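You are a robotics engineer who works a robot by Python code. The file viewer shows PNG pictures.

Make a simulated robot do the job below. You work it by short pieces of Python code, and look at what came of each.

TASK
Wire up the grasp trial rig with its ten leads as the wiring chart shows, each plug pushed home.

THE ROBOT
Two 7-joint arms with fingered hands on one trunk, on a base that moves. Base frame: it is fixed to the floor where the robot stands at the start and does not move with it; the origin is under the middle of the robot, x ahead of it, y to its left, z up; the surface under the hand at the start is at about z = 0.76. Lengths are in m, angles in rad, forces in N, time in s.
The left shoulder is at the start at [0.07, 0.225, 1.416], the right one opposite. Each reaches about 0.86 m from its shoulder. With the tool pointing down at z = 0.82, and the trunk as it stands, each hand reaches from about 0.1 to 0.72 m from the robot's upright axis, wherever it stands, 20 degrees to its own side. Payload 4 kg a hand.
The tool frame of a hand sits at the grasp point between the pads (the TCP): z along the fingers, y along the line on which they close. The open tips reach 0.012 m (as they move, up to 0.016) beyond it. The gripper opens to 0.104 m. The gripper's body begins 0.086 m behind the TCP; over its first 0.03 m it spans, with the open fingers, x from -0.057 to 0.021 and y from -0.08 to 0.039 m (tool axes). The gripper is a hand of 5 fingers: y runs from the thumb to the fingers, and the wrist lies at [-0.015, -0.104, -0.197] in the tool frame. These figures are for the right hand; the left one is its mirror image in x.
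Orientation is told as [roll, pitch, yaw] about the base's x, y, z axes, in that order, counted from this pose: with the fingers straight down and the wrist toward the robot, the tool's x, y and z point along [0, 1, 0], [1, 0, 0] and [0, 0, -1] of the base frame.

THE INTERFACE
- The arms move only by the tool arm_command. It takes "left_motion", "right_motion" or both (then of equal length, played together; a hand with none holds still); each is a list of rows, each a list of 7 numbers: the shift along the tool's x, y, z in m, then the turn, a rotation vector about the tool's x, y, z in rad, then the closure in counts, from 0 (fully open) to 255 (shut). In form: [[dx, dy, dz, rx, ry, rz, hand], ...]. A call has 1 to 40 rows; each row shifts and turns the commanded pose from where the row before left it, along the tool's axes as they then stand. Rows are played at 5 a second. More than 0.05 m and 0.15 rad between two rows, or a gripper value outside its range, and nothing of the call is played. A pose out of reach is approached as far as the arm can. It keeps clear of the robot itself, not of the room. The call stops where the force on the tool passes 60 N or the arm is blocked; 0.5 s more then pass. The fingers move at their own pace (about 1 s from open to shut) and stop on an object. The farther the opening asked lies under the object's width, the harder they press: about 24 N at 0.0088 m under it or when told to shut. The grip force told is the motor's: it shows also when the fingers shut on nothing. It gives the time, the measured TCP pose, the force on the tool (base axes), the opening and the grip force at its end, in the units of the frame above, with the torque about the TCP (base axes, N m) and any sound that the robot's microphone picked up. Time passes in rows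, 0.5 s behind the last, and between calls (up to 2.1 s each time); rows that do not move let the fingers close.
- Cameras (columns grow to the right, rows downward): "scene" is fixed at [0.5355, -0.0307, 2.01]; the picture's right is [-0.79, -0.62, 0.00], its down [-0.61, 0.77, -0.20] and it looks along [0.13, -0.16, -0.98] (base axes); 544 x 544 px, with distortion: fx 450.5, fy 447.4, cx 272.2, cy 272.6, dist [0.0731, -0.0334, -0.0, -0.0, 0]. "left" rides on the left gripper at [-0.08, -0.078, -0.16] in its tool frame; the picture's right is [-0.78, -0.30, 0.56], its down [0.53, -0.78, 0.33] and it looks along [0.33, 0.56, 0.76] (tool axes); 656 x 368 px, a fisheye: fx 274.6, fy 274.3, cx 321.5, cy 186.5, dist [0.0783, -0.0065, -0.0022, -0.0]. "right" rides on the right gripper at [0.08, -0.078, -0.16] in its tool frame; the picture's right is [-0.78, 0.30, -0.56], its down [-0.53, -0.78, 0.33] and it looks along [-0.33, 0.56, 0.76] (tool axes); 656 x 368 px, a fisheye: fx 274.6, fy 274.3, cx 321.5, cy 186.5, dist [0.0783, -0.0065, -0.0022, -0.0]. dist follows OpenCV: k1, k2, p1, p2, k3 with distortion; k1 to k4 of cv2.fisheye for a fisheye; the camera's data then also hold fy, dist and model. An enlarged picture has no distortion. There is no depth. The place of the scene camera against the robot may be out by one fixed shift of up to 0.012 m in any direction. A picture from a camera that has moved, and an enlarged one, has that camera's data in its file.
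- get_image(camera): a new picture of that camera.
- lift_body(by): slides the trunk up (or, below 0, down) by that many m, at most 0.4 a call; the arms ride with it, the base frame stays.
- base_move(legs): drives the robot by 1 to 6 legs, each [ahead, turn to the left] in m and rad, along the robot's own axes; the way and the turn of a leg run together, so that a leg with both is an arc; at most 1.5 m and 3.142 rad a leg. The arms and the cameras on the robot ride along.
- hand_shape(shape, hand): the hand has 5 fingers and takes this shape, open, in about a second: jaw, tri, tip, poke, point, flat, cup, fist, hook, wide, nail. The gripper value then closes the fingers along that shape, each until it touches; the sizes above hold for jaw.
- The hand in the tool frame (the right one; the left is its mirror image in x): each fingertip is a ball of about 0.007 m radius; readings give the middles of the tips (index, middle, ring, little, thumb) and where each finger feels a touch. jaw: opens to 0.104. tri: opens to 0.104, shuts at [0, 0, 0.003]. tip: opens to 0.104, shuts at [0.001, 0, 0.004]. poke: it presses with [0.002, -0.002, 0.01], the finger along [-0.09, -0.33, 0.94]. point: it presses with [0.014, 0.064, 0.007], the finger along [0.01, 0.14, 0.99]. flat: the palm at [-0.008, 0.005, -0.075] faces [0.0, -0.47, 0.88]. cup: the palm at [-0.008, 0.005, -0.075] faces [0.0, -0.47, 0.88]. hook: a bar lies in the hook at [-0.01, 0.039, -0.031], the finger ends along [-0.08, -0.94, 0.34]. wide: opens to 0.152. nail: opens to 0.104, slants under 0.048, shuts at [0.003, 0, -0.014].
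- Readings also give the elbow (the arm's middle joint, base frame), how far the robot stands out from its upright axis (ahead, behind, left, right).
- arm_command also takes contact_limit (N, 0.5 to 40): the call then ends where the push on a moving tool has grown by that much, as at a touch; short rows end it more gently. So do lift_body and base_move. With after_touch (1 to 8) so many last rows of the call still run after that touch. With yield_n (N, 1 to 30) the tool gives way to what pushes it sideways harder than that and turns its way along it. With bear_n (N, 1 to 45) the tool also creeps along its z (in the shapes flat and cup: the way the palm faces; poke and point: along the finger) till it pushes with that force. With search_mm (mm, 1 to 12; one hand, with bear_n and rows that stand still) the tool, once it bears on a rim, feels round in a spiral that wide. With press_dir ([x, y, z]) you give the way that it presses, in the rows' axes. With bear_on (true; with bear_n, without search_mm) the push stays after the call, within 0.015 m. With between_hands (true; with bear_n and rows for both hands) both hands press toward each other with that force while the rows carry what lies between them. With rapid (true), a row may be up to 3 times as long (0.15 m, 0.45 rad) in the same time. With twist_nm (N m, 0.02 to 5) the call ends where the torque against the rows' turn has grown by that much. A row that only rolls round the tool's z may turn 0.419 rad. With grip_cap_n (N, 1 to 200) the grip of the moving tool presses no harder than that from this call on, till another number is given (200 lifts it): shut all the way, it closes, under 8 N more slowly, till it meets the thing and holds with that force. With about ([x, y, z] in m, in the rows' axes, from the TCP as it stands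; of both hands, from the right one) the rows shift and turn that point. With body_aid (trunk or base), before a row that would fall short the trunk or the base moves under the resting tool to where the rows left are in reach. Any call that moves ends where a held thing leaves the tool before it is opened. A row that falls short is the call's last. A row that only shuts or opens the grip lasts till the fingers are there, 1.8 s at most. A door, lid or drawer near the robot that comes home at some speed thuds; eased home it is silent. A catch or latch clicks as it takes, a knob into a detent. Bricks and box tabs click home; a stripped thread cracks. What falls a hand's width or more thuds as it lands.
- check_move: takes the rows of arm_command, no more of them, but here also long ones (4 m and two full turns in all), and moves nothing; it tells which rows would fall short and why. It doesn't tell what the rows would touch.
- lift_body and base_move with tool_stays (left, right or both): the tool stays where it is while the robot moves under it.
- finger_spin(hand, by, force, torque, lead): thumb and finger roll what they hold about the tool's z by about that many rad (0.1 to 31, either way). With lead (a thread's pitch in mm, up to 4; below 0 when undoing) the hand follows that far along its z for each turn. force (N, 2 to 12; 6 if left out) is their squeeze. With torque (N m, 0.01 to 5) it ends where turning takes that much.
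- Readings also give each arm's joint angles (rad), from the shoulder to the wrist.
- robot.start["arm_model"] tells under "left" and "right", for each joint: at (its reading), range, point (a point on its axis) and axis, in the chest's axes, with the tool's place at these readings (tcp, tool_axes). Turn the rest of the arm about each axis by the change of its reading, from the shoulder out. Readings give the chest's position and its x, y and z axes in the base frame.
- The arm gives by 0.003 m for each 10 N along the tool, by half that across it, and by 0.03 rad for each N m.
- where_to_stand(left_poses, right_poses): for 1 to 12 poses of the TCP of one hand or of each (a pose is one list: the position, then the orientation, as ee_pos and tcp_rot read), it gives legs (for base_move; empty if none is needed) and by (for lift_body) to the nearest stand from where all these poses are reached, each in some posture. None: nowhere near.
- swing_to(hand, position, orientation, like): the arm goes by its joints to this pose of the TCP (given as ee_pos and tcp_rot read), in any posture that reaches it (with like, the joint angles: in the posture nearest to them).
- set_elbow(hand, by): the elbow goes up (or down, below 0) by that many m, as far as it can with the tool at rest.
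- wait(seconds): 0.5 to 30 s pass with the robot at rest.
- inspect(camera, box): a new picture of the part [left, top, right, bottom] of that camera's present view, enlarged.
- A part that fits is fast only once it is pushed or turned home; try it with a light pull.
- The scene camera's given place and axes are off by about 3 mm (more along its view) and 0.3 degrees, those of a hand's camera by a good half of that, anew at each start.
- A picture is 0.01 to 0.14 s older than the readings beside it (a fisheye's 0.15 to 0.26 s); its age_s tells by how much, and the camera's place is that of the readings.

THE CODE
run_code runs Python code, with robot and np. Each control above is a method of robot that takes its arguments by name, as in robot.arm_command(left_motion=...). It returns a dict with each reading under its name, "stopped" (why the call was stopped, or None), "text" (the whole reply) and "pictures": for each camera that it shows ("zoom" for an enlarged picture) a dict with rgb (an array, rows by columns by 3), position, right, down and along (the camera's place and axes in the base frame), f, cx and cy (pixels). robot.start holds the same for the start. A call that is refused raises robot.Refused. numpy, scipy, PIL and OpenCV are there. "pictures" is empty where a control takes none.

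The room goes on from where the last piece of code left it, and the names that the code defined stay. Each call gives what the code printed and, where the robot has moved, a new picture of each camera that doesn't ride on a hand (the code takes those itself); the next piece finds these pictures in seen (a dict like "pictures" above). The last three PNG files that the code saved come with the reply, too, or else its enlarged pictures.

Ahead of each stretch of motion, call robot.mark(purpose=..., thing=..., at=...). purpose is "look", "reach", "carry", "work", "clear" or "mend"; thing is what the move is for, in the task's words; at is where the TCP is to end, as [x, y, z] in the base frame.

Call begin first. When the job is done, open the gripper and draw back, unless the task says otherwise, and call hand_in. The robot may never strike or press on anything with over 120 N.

Request:
begin()

```text
The code runs in /workdir/runs/start0.
time_s: 0.0
left_ee_pos: [0.5622, 0.1078, 1.1258]
left_tcp_rot: [-0.002, 0.0, 0.0]
left_force: [0.2, 0.3, 0.1]
left_torque: [-0.02, 0.0, 0.0]
left_grip_width: 0.1035
left_grip_force: 0.1
left_shape: jaw
left_fingertips: [[-0.0056, 0.0582, 0.0035], [0.0112, 0.0589, 0.0043], [0.0278, 0.0605, -0.0004], [0.043, 0.0571, -0.0193], [0.0005, -0.0592, 0.0022]]
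left_joint angles: [0.548, 0.201, -0.504, 1.878, 0.127, -1.693, 0.541]
left_elbow: [0.2545, 0.2821, 1.1478]
right_ee_pos: [0.442, -0.423, 1.1406]
right_tcp_rot: [0.0, 0.0, 0.001]
right_force: [-0.2, 0.9, 0.6]
right_torque: [0.03, 0.0, 0.02]
right_grip_width: 0.1033
right_grip_force: 0.1
right_shape: jaw
right_fingertips: [[0.006, 0.0584, 0.003], [-0.0107, 0.0598, 0.0042], [-0.0283, 0.059, 0.0003], [-0.0427, 0.0573, -0.0193], [-0.001, -0.059, 0.0024]]
right_joint angles: [0.052, 0.525, 0.483, 2.115, 0.684, -1.684, -0.086]
right_elbow: [0.1056, -0.4007, 1.1356]
trunk travel left (down, up): [-0.911, 0.029]
robot x, y, heading: [0.0056, 0.003, -0.003]
stands out: [0.638, 0.27, 0.349, 0.485]
chest position: [0.0012, -0.0002, 1.416]
chest axes: [[1.0, 0.0, -0.0002], [0.0, 1.0, 0.0001], [0.0002, -0.0001, 1.0]]
at 0 s; pictures: scene
```

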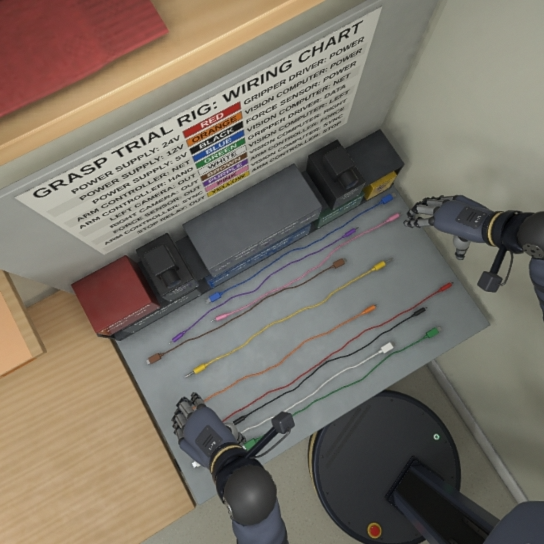

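```python
import os, json
from PIL import Image
print(robot.start.keys())
print({k:v for k,v in robot.start.items() if k not in ('pictures','text')})
print({k:(v if k!='rgb' else v.shape) for k,v in robot.start['pictures']['scene'].items()})
def save(p,name,scale=1):
    im=Image.fromarray(p['rgb'])
    if scale!=1: im=im.resize((int(im.width*scale),int(im.height*scale)),Image.LANCZOS)
    im.save(name)
r=robot.inspect(camera='scene',box=[10,0,400,260])
print(r['text']); print({k:(v if k!='rgb' else v.shape) for k,v in r['pictures']['zoom'].items()})
save(r['pictures']['zoom'],'chart.png')
r=robot.get_image(camera='left'); save(r['pictures']['left'],'l.png',2)
print({k:(v if k!='rgb' else v.shape) for k,v in r['pictures']['left'].items()})
r=robot.get_image(camera='right'); save(r['pictures']['right'],'r.png',2)
```

```text
dict_keys(['stopped', 'text', 'time_s', 'left_ee_pos', 'left_tcp_rot', 'left_force', 'left_torque', 'left_grip_width', 'left_grip_force', 'left_shape', 'left_fingertips', 'left_joint angles', 'left_elbow', 'right_ee_pos', 'right_tcp_rot', 'right_force', 'right_torque', 'right_grip_width', 'right_grip_force', 'right_shape', 'right_fingertips', 'right_joint angles', 'right_elbow', 'trunk travel left (down, up)', 'robot x, y, heading', 'stands out', 'chest position', 'chest axes', 'pictures', 'arm_model'])
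{'stopped': None, 'time_s': 0.0, 'left_ee_pos': [0.5622, 0.1078, 1.1258], 'left_tcp_rot': [-0.002, 0.0, 0.0], 'left_force': [0.2, 0.3, 0.1], 'left_torque': [-0.02, 0.0, 0.0], 'left_grip_width': 0.1035, 'left_grip_force': 0.1, 'left_shape': 'jaw', 'left_fingertips': [[-0.0056, 0.0582, 0.0035], [0.0112, 0.0589, 0.0043], [0.0278, 0.0605, -0.0004], [0.043, 0.0571, -0.0193], [0.0005, -0.0592, 0.0022]], 'left_joint angles': [0.548, 0.201, -0.504, 1.878, 0.127, -1.693, 0.541], 'left_elbow': [0.2545, 0.2821, 1.1478], 'right_ee_pos': [0.442, -0.423, 1.1406], 'right_tcp_rot': [0.0, 0.0, 0.001], 'right_force': [-0.2, 0.9, 0.6], 'right_torque': [0.03, 0.0, 0.02], 'right_grip_width': 0.1033, 'right_grip_force': 0.1, 'right_shape': 'jaw', 'right_fingertips': [[0.006, 0.0584, 0.003], [-0.0107, 0.0598, 0.0042], [-0.0283, 0.059, 0.0003], [-0.0427, 0.0573, -0.0193], [-0.001, -0.059, 0.0024]], 'right_joint angles': [0.052, 0.525, 0.483, 2.115, 0.684, -1.684, -0.086], 'right_elbow': [0.1056, -0.4007, 1.1356], 'trunk travel left (down, up)': [-0.911, 0.029], 'robot x, y, heading': [0.0056, 0.003, -0.003], 'stands out': [0.638, 0.27, 0.349, 0.485], 'chest position': [0.0012, -0.0002, 1.416], 'chest axes': [[1.0, 0.0, -0.0002], [0.0, 1.0, 0.0001], [0.0002, -0.0001, 1.0]], 'arm_model': {'left': {'at': [0.54821, 0.20036, -0.50405, 1.8771, 0.12776, -1.69297, 0.5414], 'range': [[-1.15192, 2.96706], [-0.40143, 2.56563], [-2.56563, 2.56563], [0.03491, 2.51327], [-2.86234, 2.86234], [-2.00713, 2.00713], [-3.00197, 3.00197]], 'point': [[0.0698, 0.1551, 0.0001], [0.0698, 0.2251, 0.0001], [0.1203, 0.2449, -0.0827], [0.2543, 0.2814, -0.2684], [0.329, 0.2316, -0.2217], [0.4568, 0.1238, -0.0933], [0.4899, 0.1238, -0.1372]], 'axis': [[0.0, -1.0, 0.0001], [0.8534, 0.0001, 0.5213], [-0.5108, -0.199, 0.8363],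 [-0.3213, -0.8581, -0.4005], [-0.6062, 0.5113, -0.6092], [-0.4114, -0.8571, -0.31], [-0.6018, -0.0001, 0.7987]], 'slides': [False, False, False, False, False, False, False], 'tcp': [0.5612, 0.1088, -0.2905], 'tool_axes': [[-0.0002, 1.0, -0.0001], [1.0, 0.0002, 0.0], [0.0, -0.0001, -1.0]]}, 'right': {'at': [0.05288, 0.52587, 0.48398, 2.11482, 0.68469, -1.68477, -0.08517], 'range': [[-1.15192, 2.96706], [-0.40143, 2.56563], [-2.56563, 2.56563], [0.03491, 2.51327], [-2.86234, 2.86234], [-2.00713, 2.00713], [-3.00197, 3.00197]], 'point': [[0.0698, -0.1549, 0.0001], [0.0698, -0.2249, 0.0001], [0.0743, -0.2745, -0.0854], [0.1024, -0.3986, -0.2793], [0.1838, -0.4197, -0.2231], [0.336, -0.4375, -0.0783], [0.3691, -0.4375, -0.1222]], 'axis': [[0.0, -1.0, 0.0001], [-0.9986, 0.0, -0.0531], [0.0459, -0.502, -0.8637], [-0.4882, -0.7656, 0.419], [0.722, -0.0845, 0.6867], [-0.068, -0.9964, -0.0511], [0.6019, -0.0001, -0.7985]], 'slides': [False, False, False, False, False, False, False], 'tcp': [0.4405, -0.4225, -0.2755], 'tool_axes': [[0.0, 1.0, -0.0001], [1.0, 0.0, 0.0002], [0.0002, -0.0001, -1.0]]}}}
{'position': array([ 0.5355, -0.0307,  2.01  ]), 'right': array([-0.7852, -0.6192,  0.    ]), 'down': array([-0.6064,  0.769 , -0.2025]), 'along': array([ 0.1254, -0.159 , -0.9793]), 'f': 450.5, 'cx': 272.2, 'cy': 272.6, 'fy': 447.4, 'dist': array([ 0.0731, -0.0334, -0.    , -0.    ,  0.    ]), 'model': 'radial', 'age_s': 0.072, 'rgb': (544, 544, 3)}
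1.42 times; it has an f, cx and cy of its own
{'position': array([ 0.5355, -0.0307,  2.01  ]), 'right': array([-0.7852, -0.6192,  0.    ]), 'down': array([-0.6064,  0.769 , -0.2025]), 'along': array([ 0.1254, -0.159 , -0.9793]), 'f': 638.0, 'cx': 363.9, 'cy': 381.9, 'age_s': 0.072, 'rgb': (544, 544, 3)}
{'position': array([0.4838, 0.028 , 1.286 ]), 'right': array([-0.2967, -0.7763, -0.5561]), 'down': array([-0.778 ,  0.5342, -0.3307]), 'along': array([ 0.5538,  0.3345, -0.7625]), 'f': 274.6, 'cx': 321.5, 'cy': 186.5, 'fy': 274.3, 'dist': array([ 0.0783, -0.0065, -0.0022, -0.    ]), 'model': 'fisheye', 'age_s': 0.232, 'rgb': (368, 656, 3)}
at 0 s; pictures: chart.png, l.png, r.png
```

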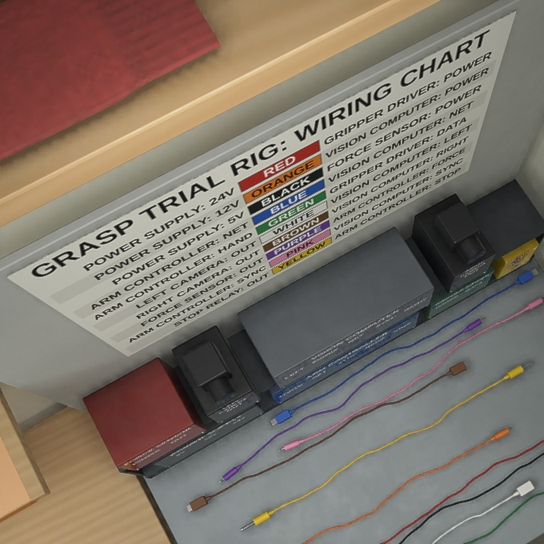

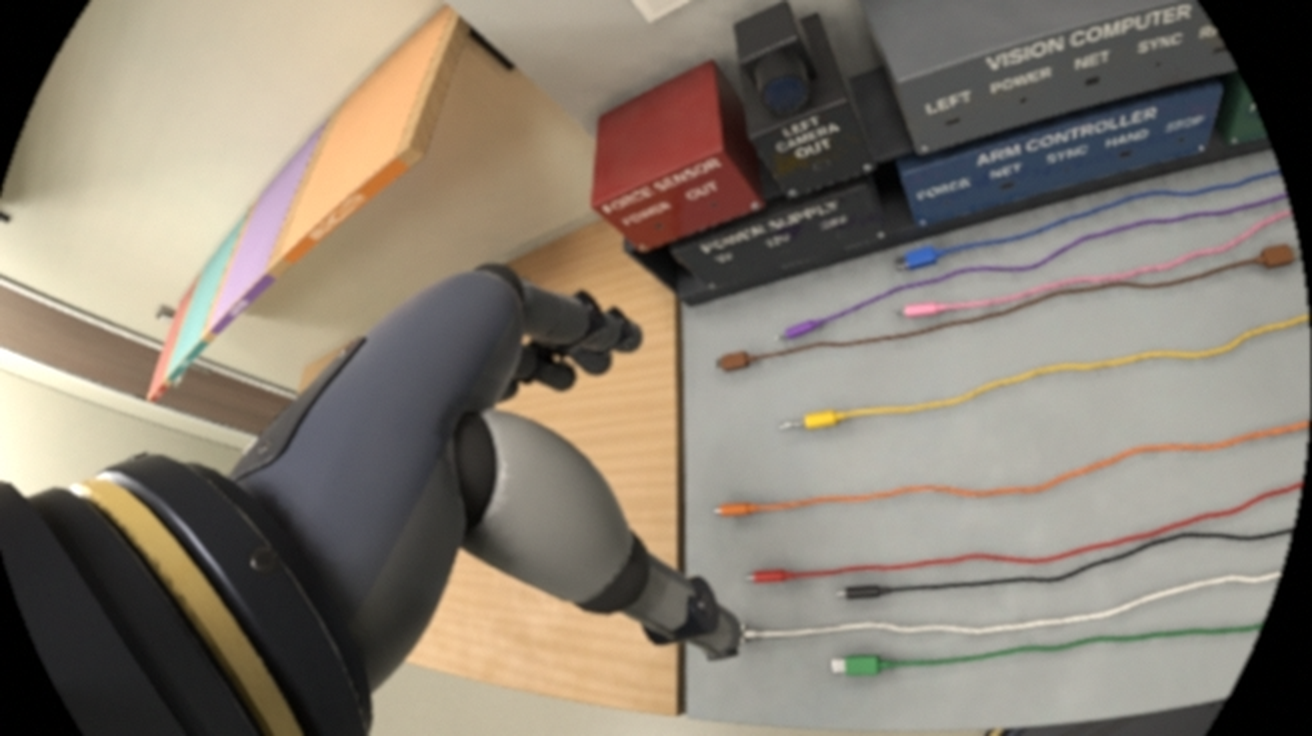

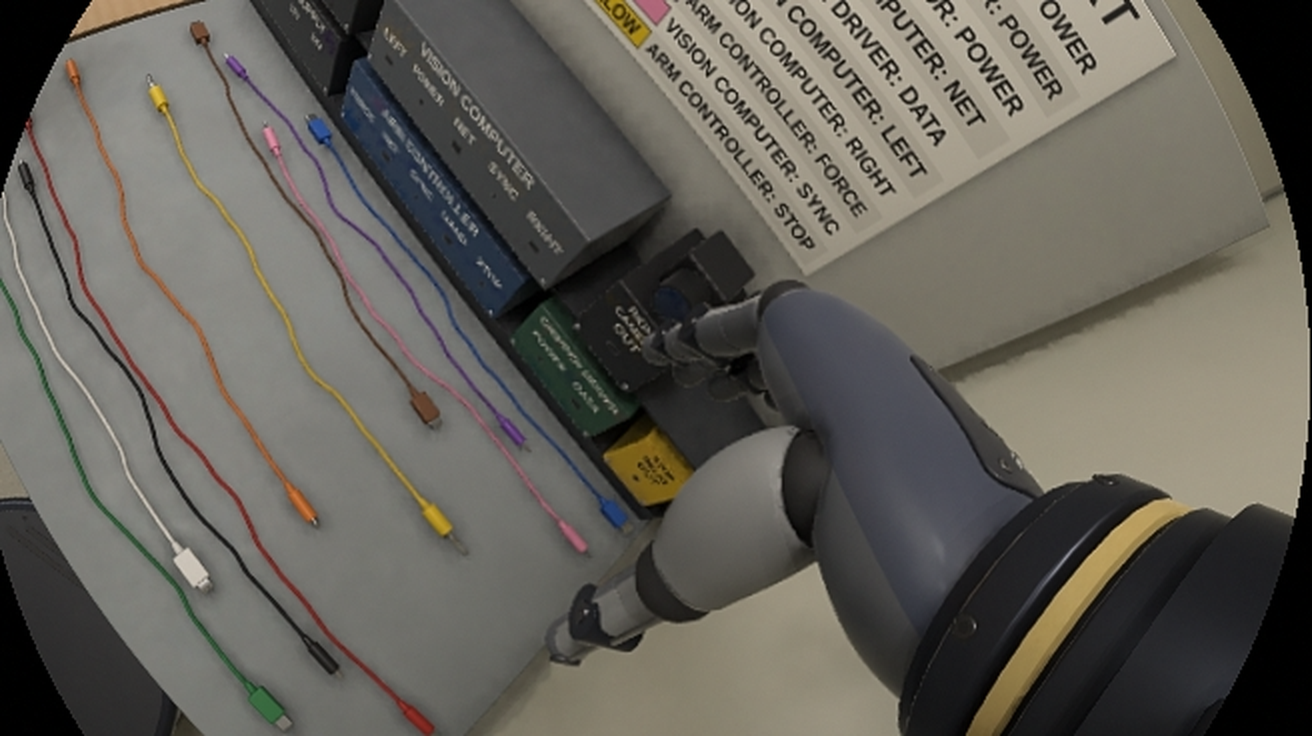

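```python
import cv2
PICS={}
def zoom(cam,box,name=None,scale=1):
    r=robot.inspect(camera=cam,box=[int(b) for b in box]); p=r['pictures']['zoom']
    if name:
        PICS[name]=p; save(p,name+'.png',scale)
    return p
zoom('scene',[20,60,220,260],'c1',2)
zoom('scene',[190,0,390,200],'c2',2)
zoom('scene',[160,90,280,210],'c3',2)
```

```text
at 0 s; pictures: c1.png, c2.png, c3.png
```

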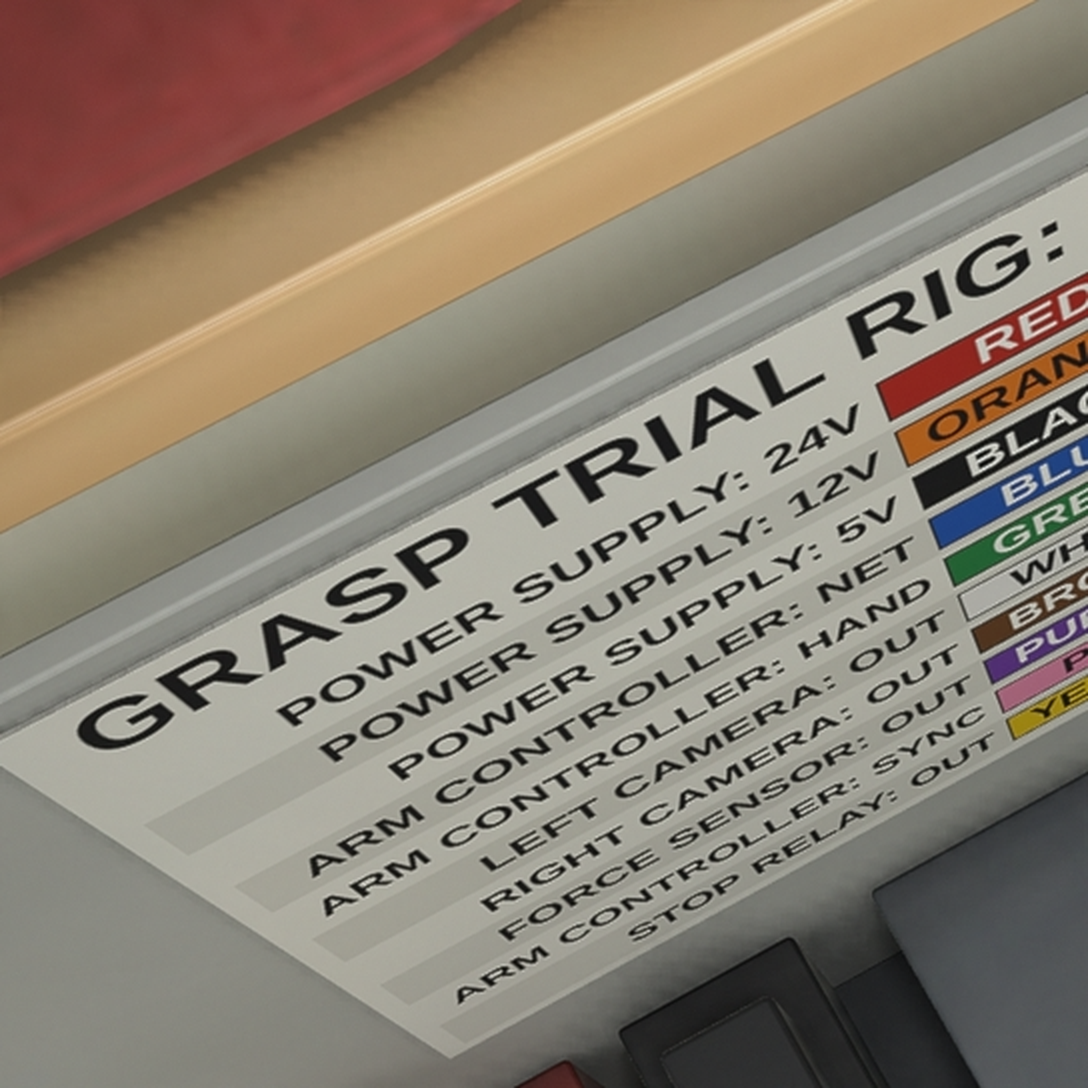

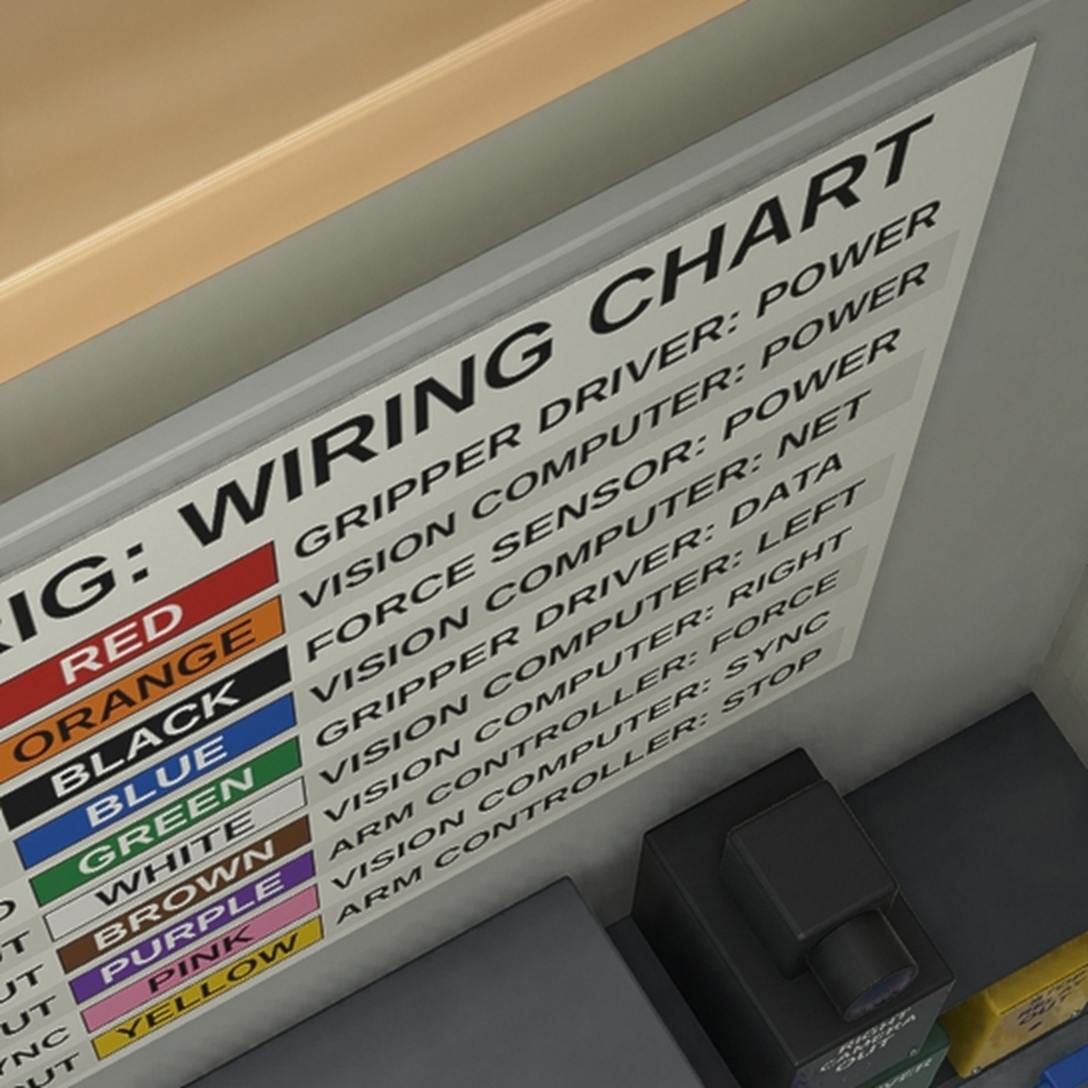

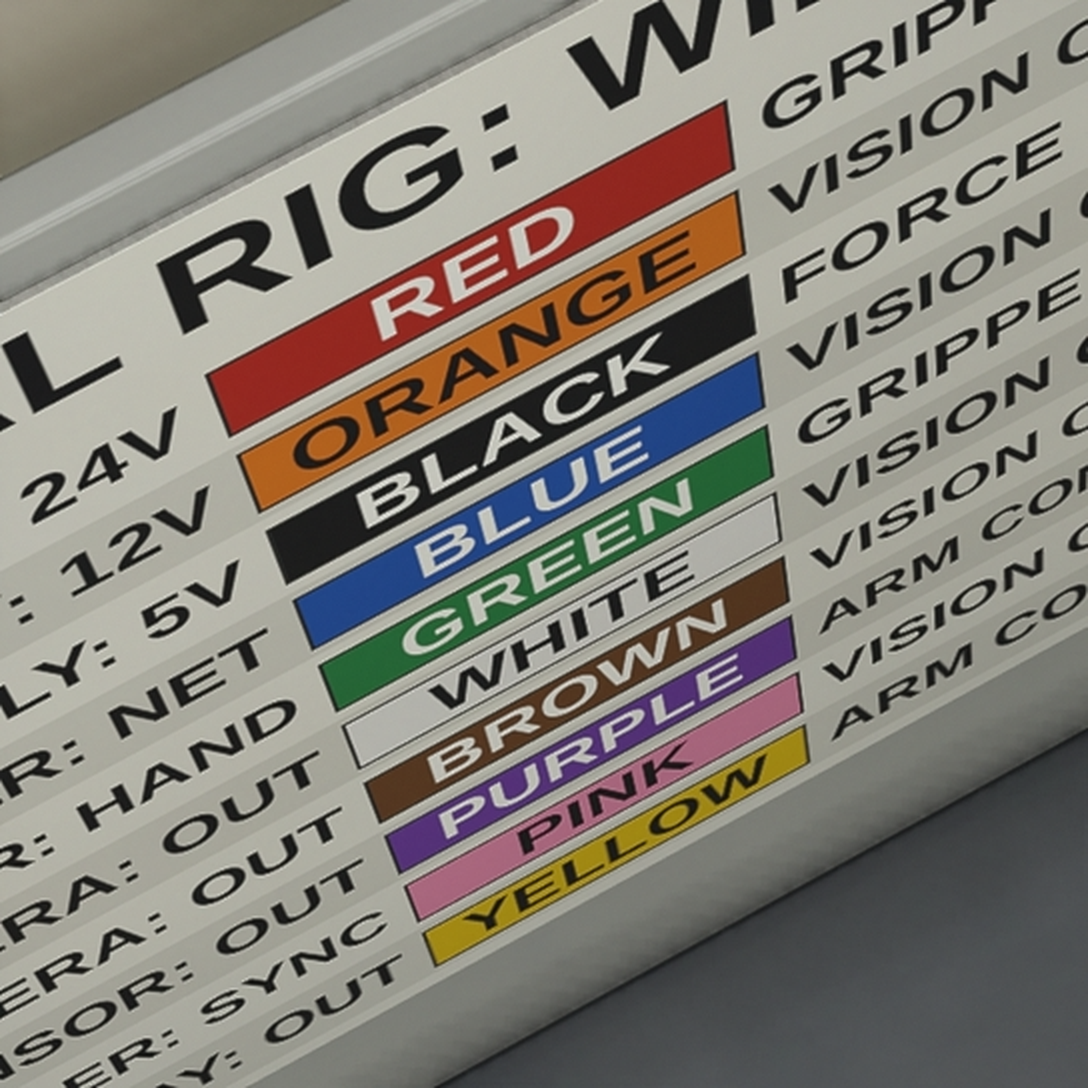

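```python
zoom('left',[285,20,445,160],'l1',1.5)
zoom('left',[425,0,585,125],'l2',1.5)
zoom('left',[525,0,656,110],'l3',1.5)
for k in ['l1','l2','l3']: print({a:(v if a!='rgb' else v.shape) for a,v in PICS[k].items()})
```

```text
{'position': array([0.4838, 0.028 , 1.286 ]), 'right': array([-0.2967, -0.7763, -0.5561]), 'down': array([-0.778 ,  0.5342, -0.3307]), 'along': array([ 0.5538,  0.3345, -0.7625]), 'f': 968.6, 'cx': 143.1, 'cy': 721.0, 'age_s': 0.232, 'rgb': (656, 656, 3)}
{'position': array([0.4838, 0.028 , 1.286 ]), 'right': array([-0.2967, -0.7763, -0.5561]), 'down': array([-0.778 ,  0.5342, -0.3307]), 'along': array([ 0.5538,  0.3345, -0.7625]), 'f': 564.1, 'cx': -224.0, 'cy': 706.1, 'age_s': 0.232, 'rgb': (656, 656, 3)}
{'position': array([0.4838, 0.028 , 1.286 ]), 'right': array([-0.2967, -0.7763, -0.5561]), 'down': array([-0.778 ,  0.5342, -0.3307]), 'along': array([ 0.5538,  0.3345, -0.7625]), 'f': 362.4, 'cx': -121.2, 'cy': 776.9, 'age_s': 0.232, 'rgb': (656, 656, 3)}
at 0 s; pictures: l1.png, l2.png, l3.png
```

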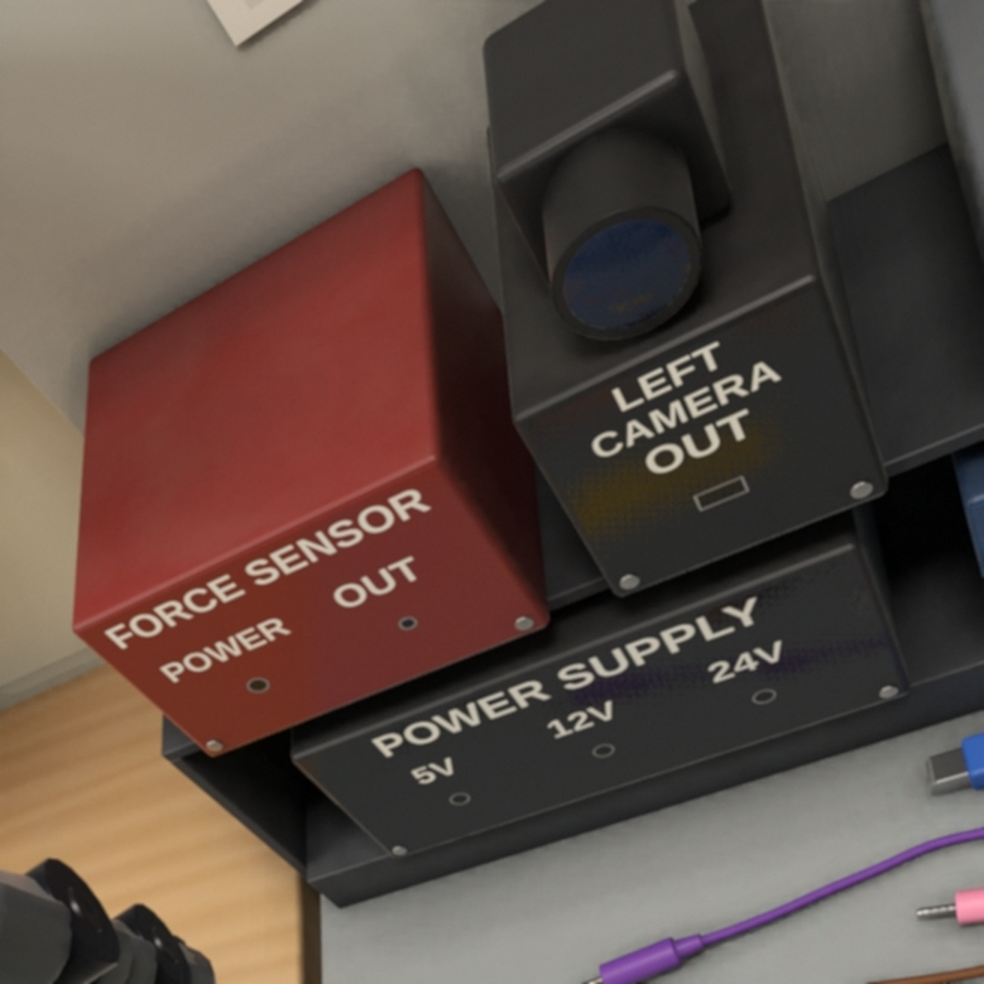

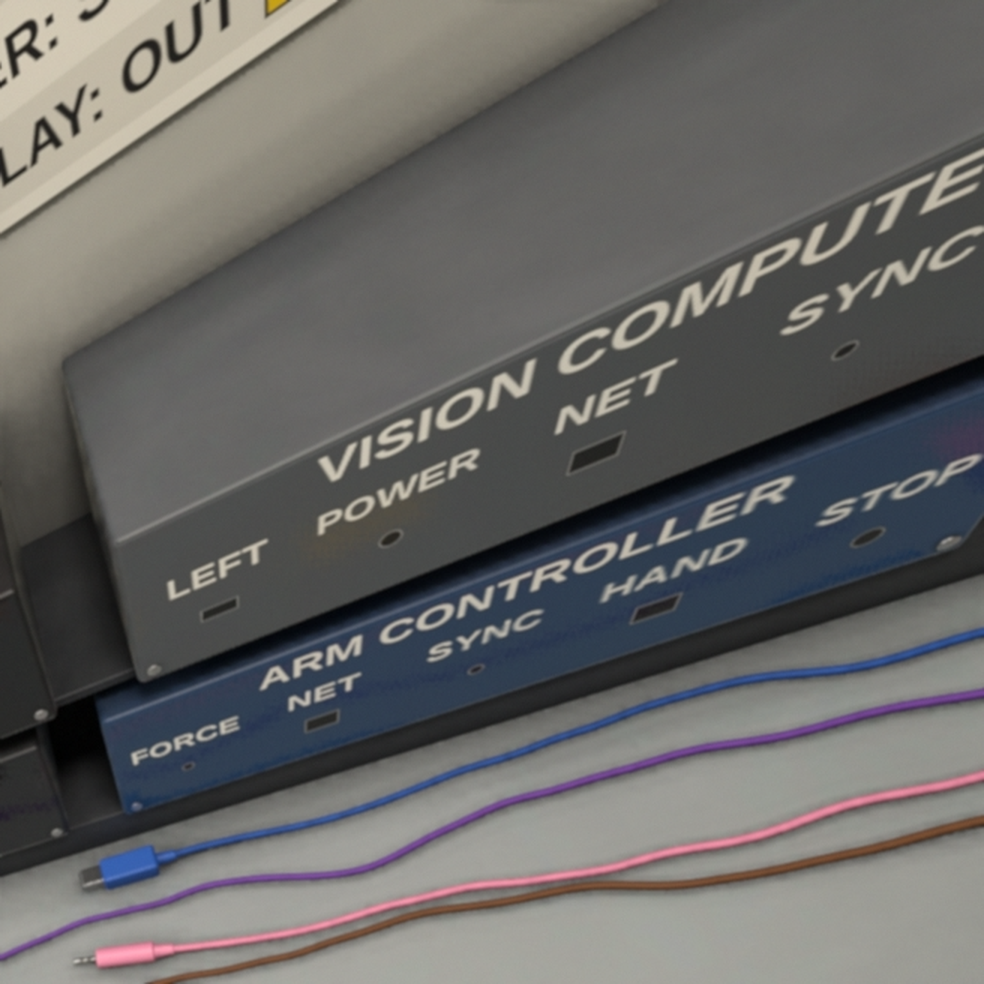

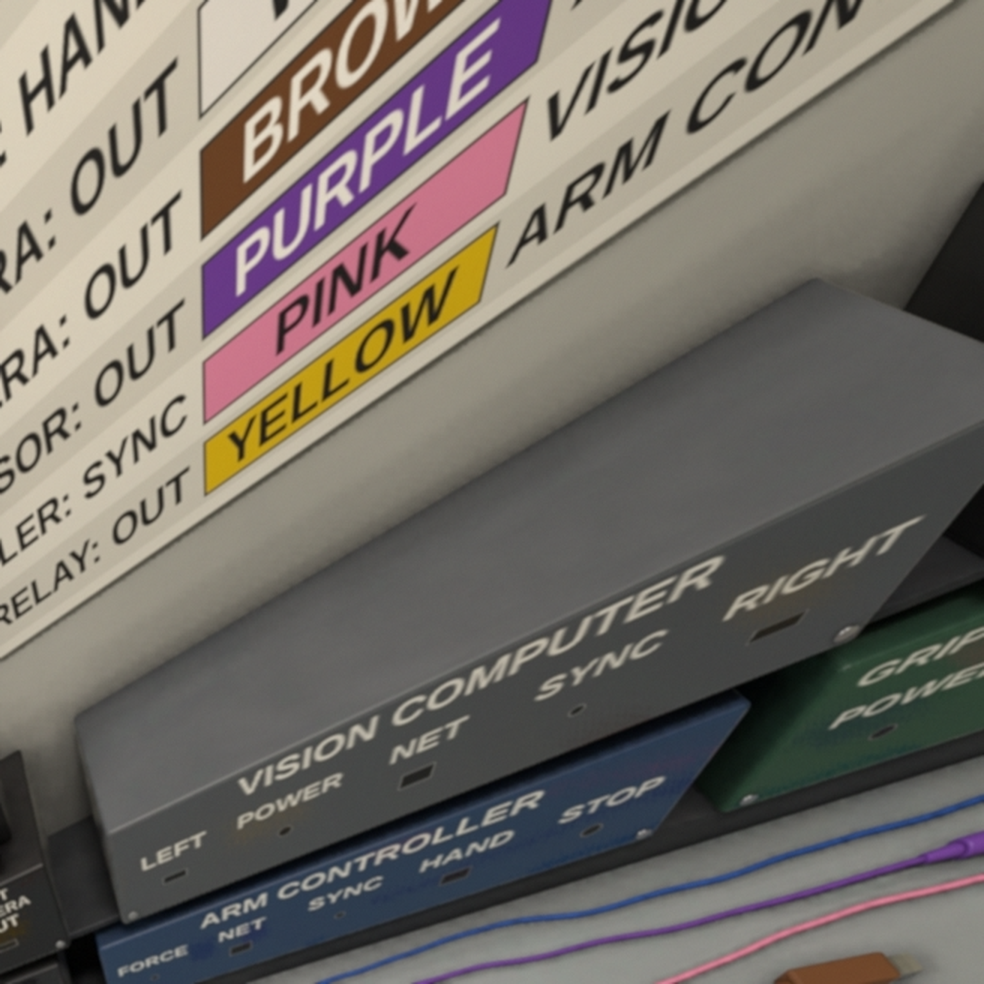

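```python
zoom('right',[115,0,255,110],'r1',1.5)
zoom('right',[185,60,315,180],'r2',1.5)
zoom('right',[245,140,365,270],'r3',1.5)
```

```text
at 0 s; pictures: r1.png, r2.png, r3.png
```

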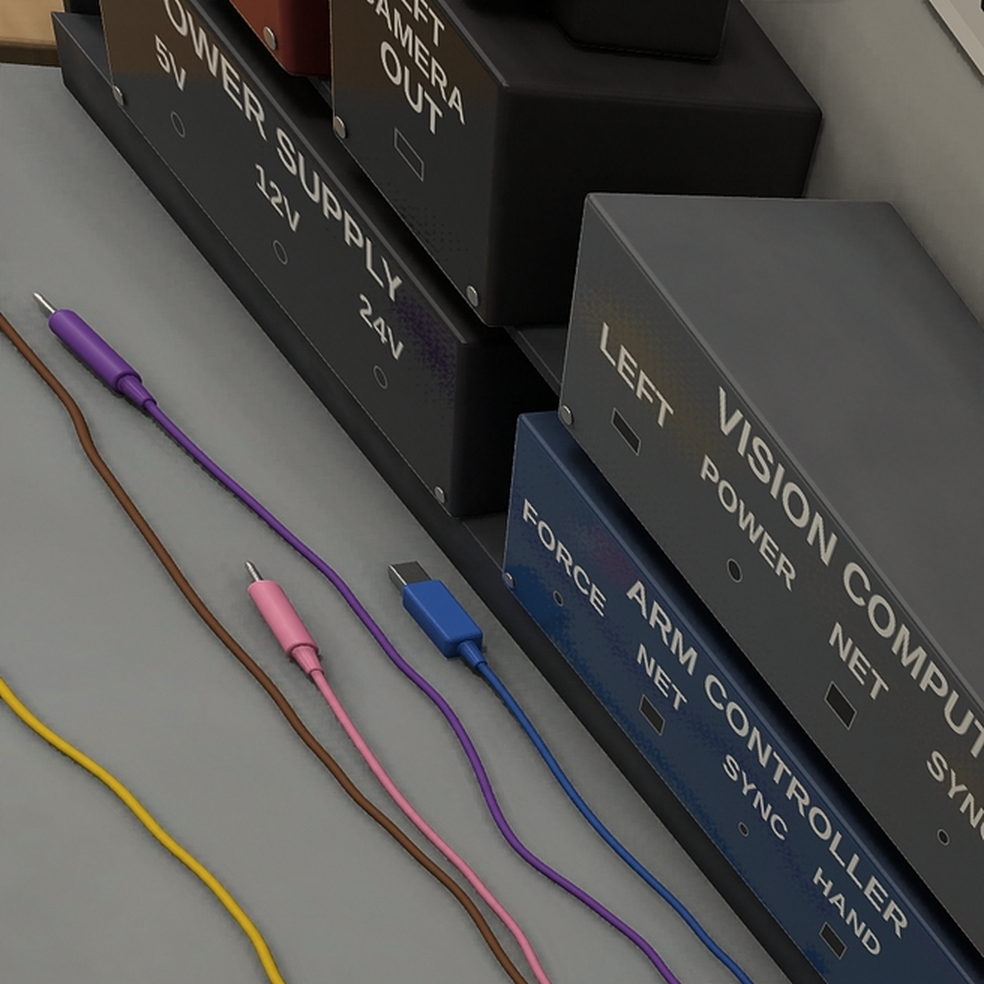

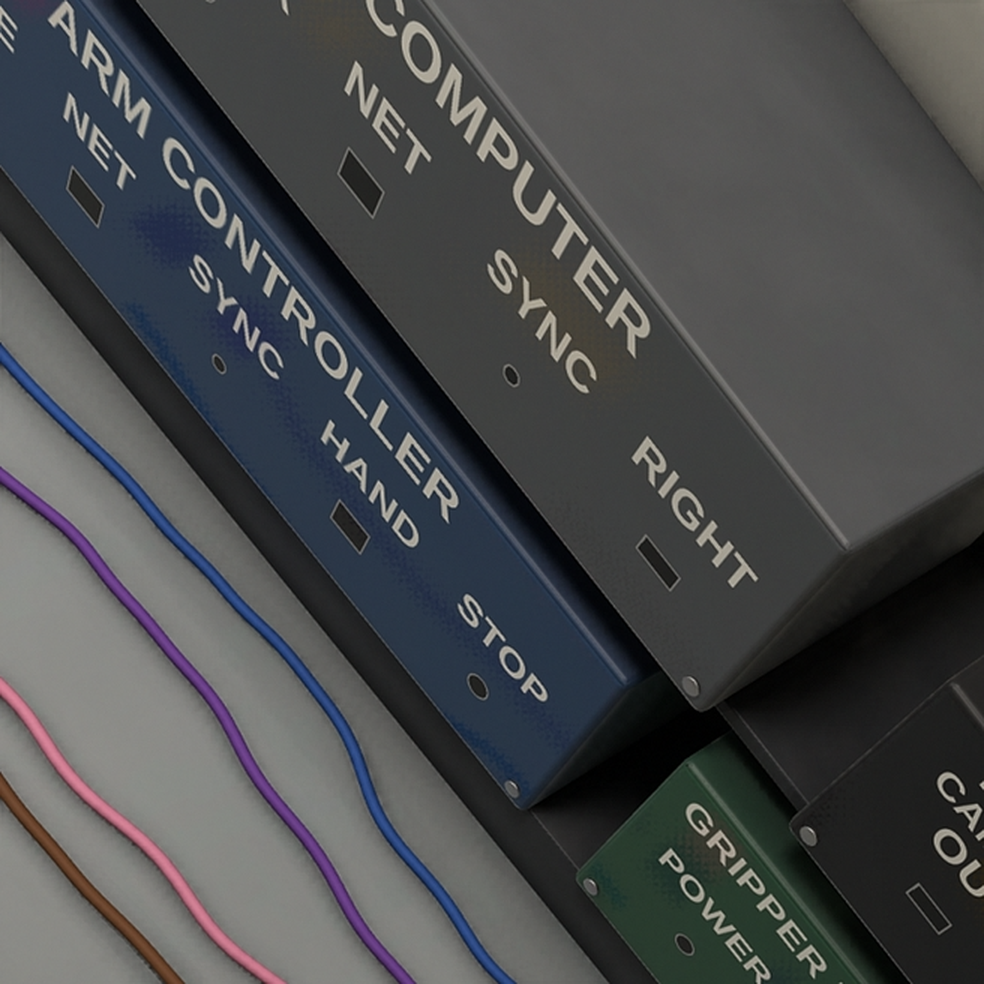

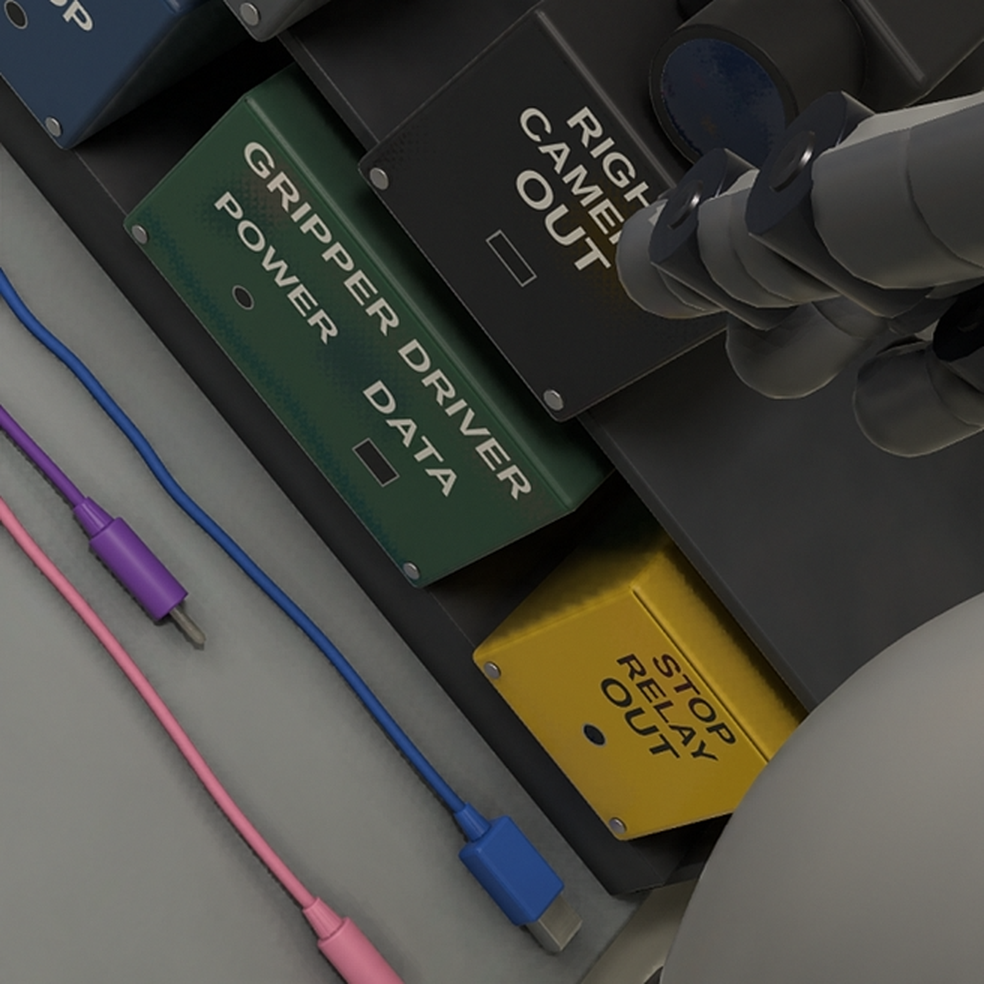

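```python
def ray(p,u,v):
    if 'model' in p and p.get('model')=='fisheye':
        K=np.array([[p['f'],0,p['cx']],[0,p['fy'],p['cy']],[0,0,1.]])
        n=cv2.fisheye.undistortPoints(np.array([[[u,v]]],float),K,np.array(p['dist'],float))[0,0]
    elif 'dist' in p:
        K=np.array([[p['f'],0,p['cx']],[0,p['fy'],p['cy']],[0,0,1.]])
        n=cv2.undistortPoints(np.array([[[u,v]]],float),K,np.array(p['dist'],float))[0,0]
    else:
        n=np.array([(u-p['cx'])/p['f'],(v-p['cy'])/p['f']])
    d=n[0]*np.array(p['right'])+n[1]*np.array(p['down'])+np.array(p['along'])
    return np.array(p['position'],float),d/np.linalg.norm(d)
def proj(p,X):
    X=np.asarray(X,float); d=X-np.array(p['position'])
    x,y,z=d@np.array(p['right']),d@np.array(p['down']),d@np.array(p['along'])
    if p.get('model')=='fisheye':
        r=np.hypot(x,y); th=np.arctan2(r,z); k=p['dist']
        thd=th*(1+k[0]*th**2+k[1]*th**4+k[2]*th**6+k[3]*th**8)
        s=thd/np.maximum(r,1e-9)
        return np.stack([p['cx']+p['f']*x*s,p['cy']+p['fy']*y*s],-1)
    a,b=x/z,y/z
    if 'dist' in p:
        r2=a*a+b*b; k=p['dist']; s=1+k[0]*r2+k[1]*r2*r2
        return np.stack([p['cx']+p['f']*a*s,p['cy']+p['fy']*b*s],-1)
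    return np.stack([p['cx']+p['f']*a,p['cy']+p['f']*b],-1)
def tri(rays):
    A=np.zeros((3,3));b=np.zeros(3)
    for o,d in rays:
        M=np.eye(3)-np.outer(d,d);A+=M;b+=M@o
    X=np.linalg.solve(A,b)
    return X,[np.linalg.norm(np.cross(X-o,d)) for o,d in rays]
def onplane(r,n,c):
    o,d=r; n=np.asarray(n,float); t=(c-o@n)/(d@n); return o+t*d
def R_(name,u,v,s=1.5): return ray(PICS[name],(u+0.5)/s-0.5,(v+0.5)/s-0.5)
np.set_printoptions(precision=4,suppress=True,linewidth=160)
obs={
'PS5':[('l1',459,799),('r1',178,124)],
'PS12':[('l1',603,750),('r1',280,252)],
'PS24':[('l1',763,696),('r1',380,377)],
'LCAM':[('l1',721,493),('r1',409,154)],
'VLEFT':[('l2',219,609),('r1',626,431)],
'VPOW':[('l2',390,539),('r1',735,570)],
'VNET':[('l2',596,453),('r1',840,705),('r2',361,182)],
'VSYNC':[('l2',845,350),('r1',943,836),('r2',511,375)],
'VRIGHT':[('l3',777,627),('r2',658,562)],
'AFORCE':[('l2',188,766),('r1',558,597)],
'ANET':[('l2',321,720),('r1',652,715),('r2',85,196)],
'ASYNC':[('l2',476,669),('r1',743,829),('r2',219,363)],
'AHAND':[('l2',656,607),('r1',833,941),('r2',350,526)],
'ASTOP':[('l2',867,537),('r2',478,686)],
'GPOW':[('l3',883,732),('r2',684,944),('r3',243,297)],
}
S0={}
for k,o in obs.items():
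    X,e=tri([R_(*a) for a in o]); S0[k]=X; print(k,X,np.round(e,4))
```

```text
PS5 [0.8711 0.0878 0.8153] [0.0019 0.0019]
PS12 [0.8479 0.0313 0.8163] [0.002 0.002]
PS24 [ 0.8255 -0.0246  0.8165] [0.0021 0.0021]
LCAM [ 0.8197 -0.0388  0.9223] [0.0021 0.0021]
VLEFT [ 0.7763 -0.146   0.9232] [0.002 0.002]
VPOW [ 0.7538 -0.2018  0.9234] [0.0018 0.0018]
VNET [ 0.7303 -0.2574  0.924 ] [0.0027 0.0014 0.0012]
VSYNC [ 0.7078 -0.3128  0.9245] [0.0027 0.0013 0.0014]
VRIGHT [ 0.6857 -0.3684  0.9255] [0.002 0.002]
AFORCE [ 0.7834 -0.1274  0.8184] [0.0018 0.0018]
ANET [ 0.7607 -0.1832  0.8181] [0.0029 0.0015 0.0014]
ASYNC [ 0.7376 -0.2389  0.819 ] [0.0025 0.0014 0.0011]
AHAND [ 0.7151 -0.2946  0.8198] [0.0028 0.0016 0.0012]
ASTOP [ 0.6933 -0.3502  0.8202] [0.0018 0.0018]
GPOW [ 0.655  -0.4419  0.8213] [0.0024 0.0013 0.0011]
at 0 s; pictures: none, as the robot has not moved
```

```python
P=np.array(list(S0.values()))
c=P[:,:2].mean(0); w,V=np.linalg.eigh(np.cov((P[:,:2]-c).T)); vv=V[:,1]*np.sign(V[1,1]); uu=np.array([vv[1],-vv[0]])
print(uu,vv,np.degrees(np.arctan2(uu[1],uu[0])))
for k,X in S0.items(): print(k,np.array([X[:2]@uu,X[:2]@vv,X[2]]))
zoom('scene',[135,270,255,390],'s1',2)
zoom('scene',[315,180,435,300],'s2',2)
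zoom('scene',[350,260,470,380],'s3',2)
```

```text
[ 0.9261 -0.3772] [0.3772 0.9261] -22.162701995464026
PS5 [0.7736 0.4099 0.8153]
PS12 [0.7735 0.3489 0.8163]
PS24 [0.7737 0.2886 0.8165]
LCAM [0.7738 0.2733 0.9223]
VLEFT [0.774  0.1577 0.9232]
VPOW [0.7742 0.0975 0.9234]
VNET [0.7734 0.0371 0.924 ]
VSYNC [ 0.7735 -0.0227  0.9245]
VRIGHT [ 0.774  -0.0825  0.9255]
AFORCE [0.7735 0.1775 0.8184]
ANET [0.7736 0.1173 0.8181]
ASYNC [0.7732 0.057  0.819 ]
AHAND [ 0.7734 -0.0031  0.8198]
ASTOP [ 0.7742 -0.0628  0.8202]
GPOW [ 0.7733 -0.1621  0.8213]
at 0 s; pictures: s1.png, s2.png, s3.png
```

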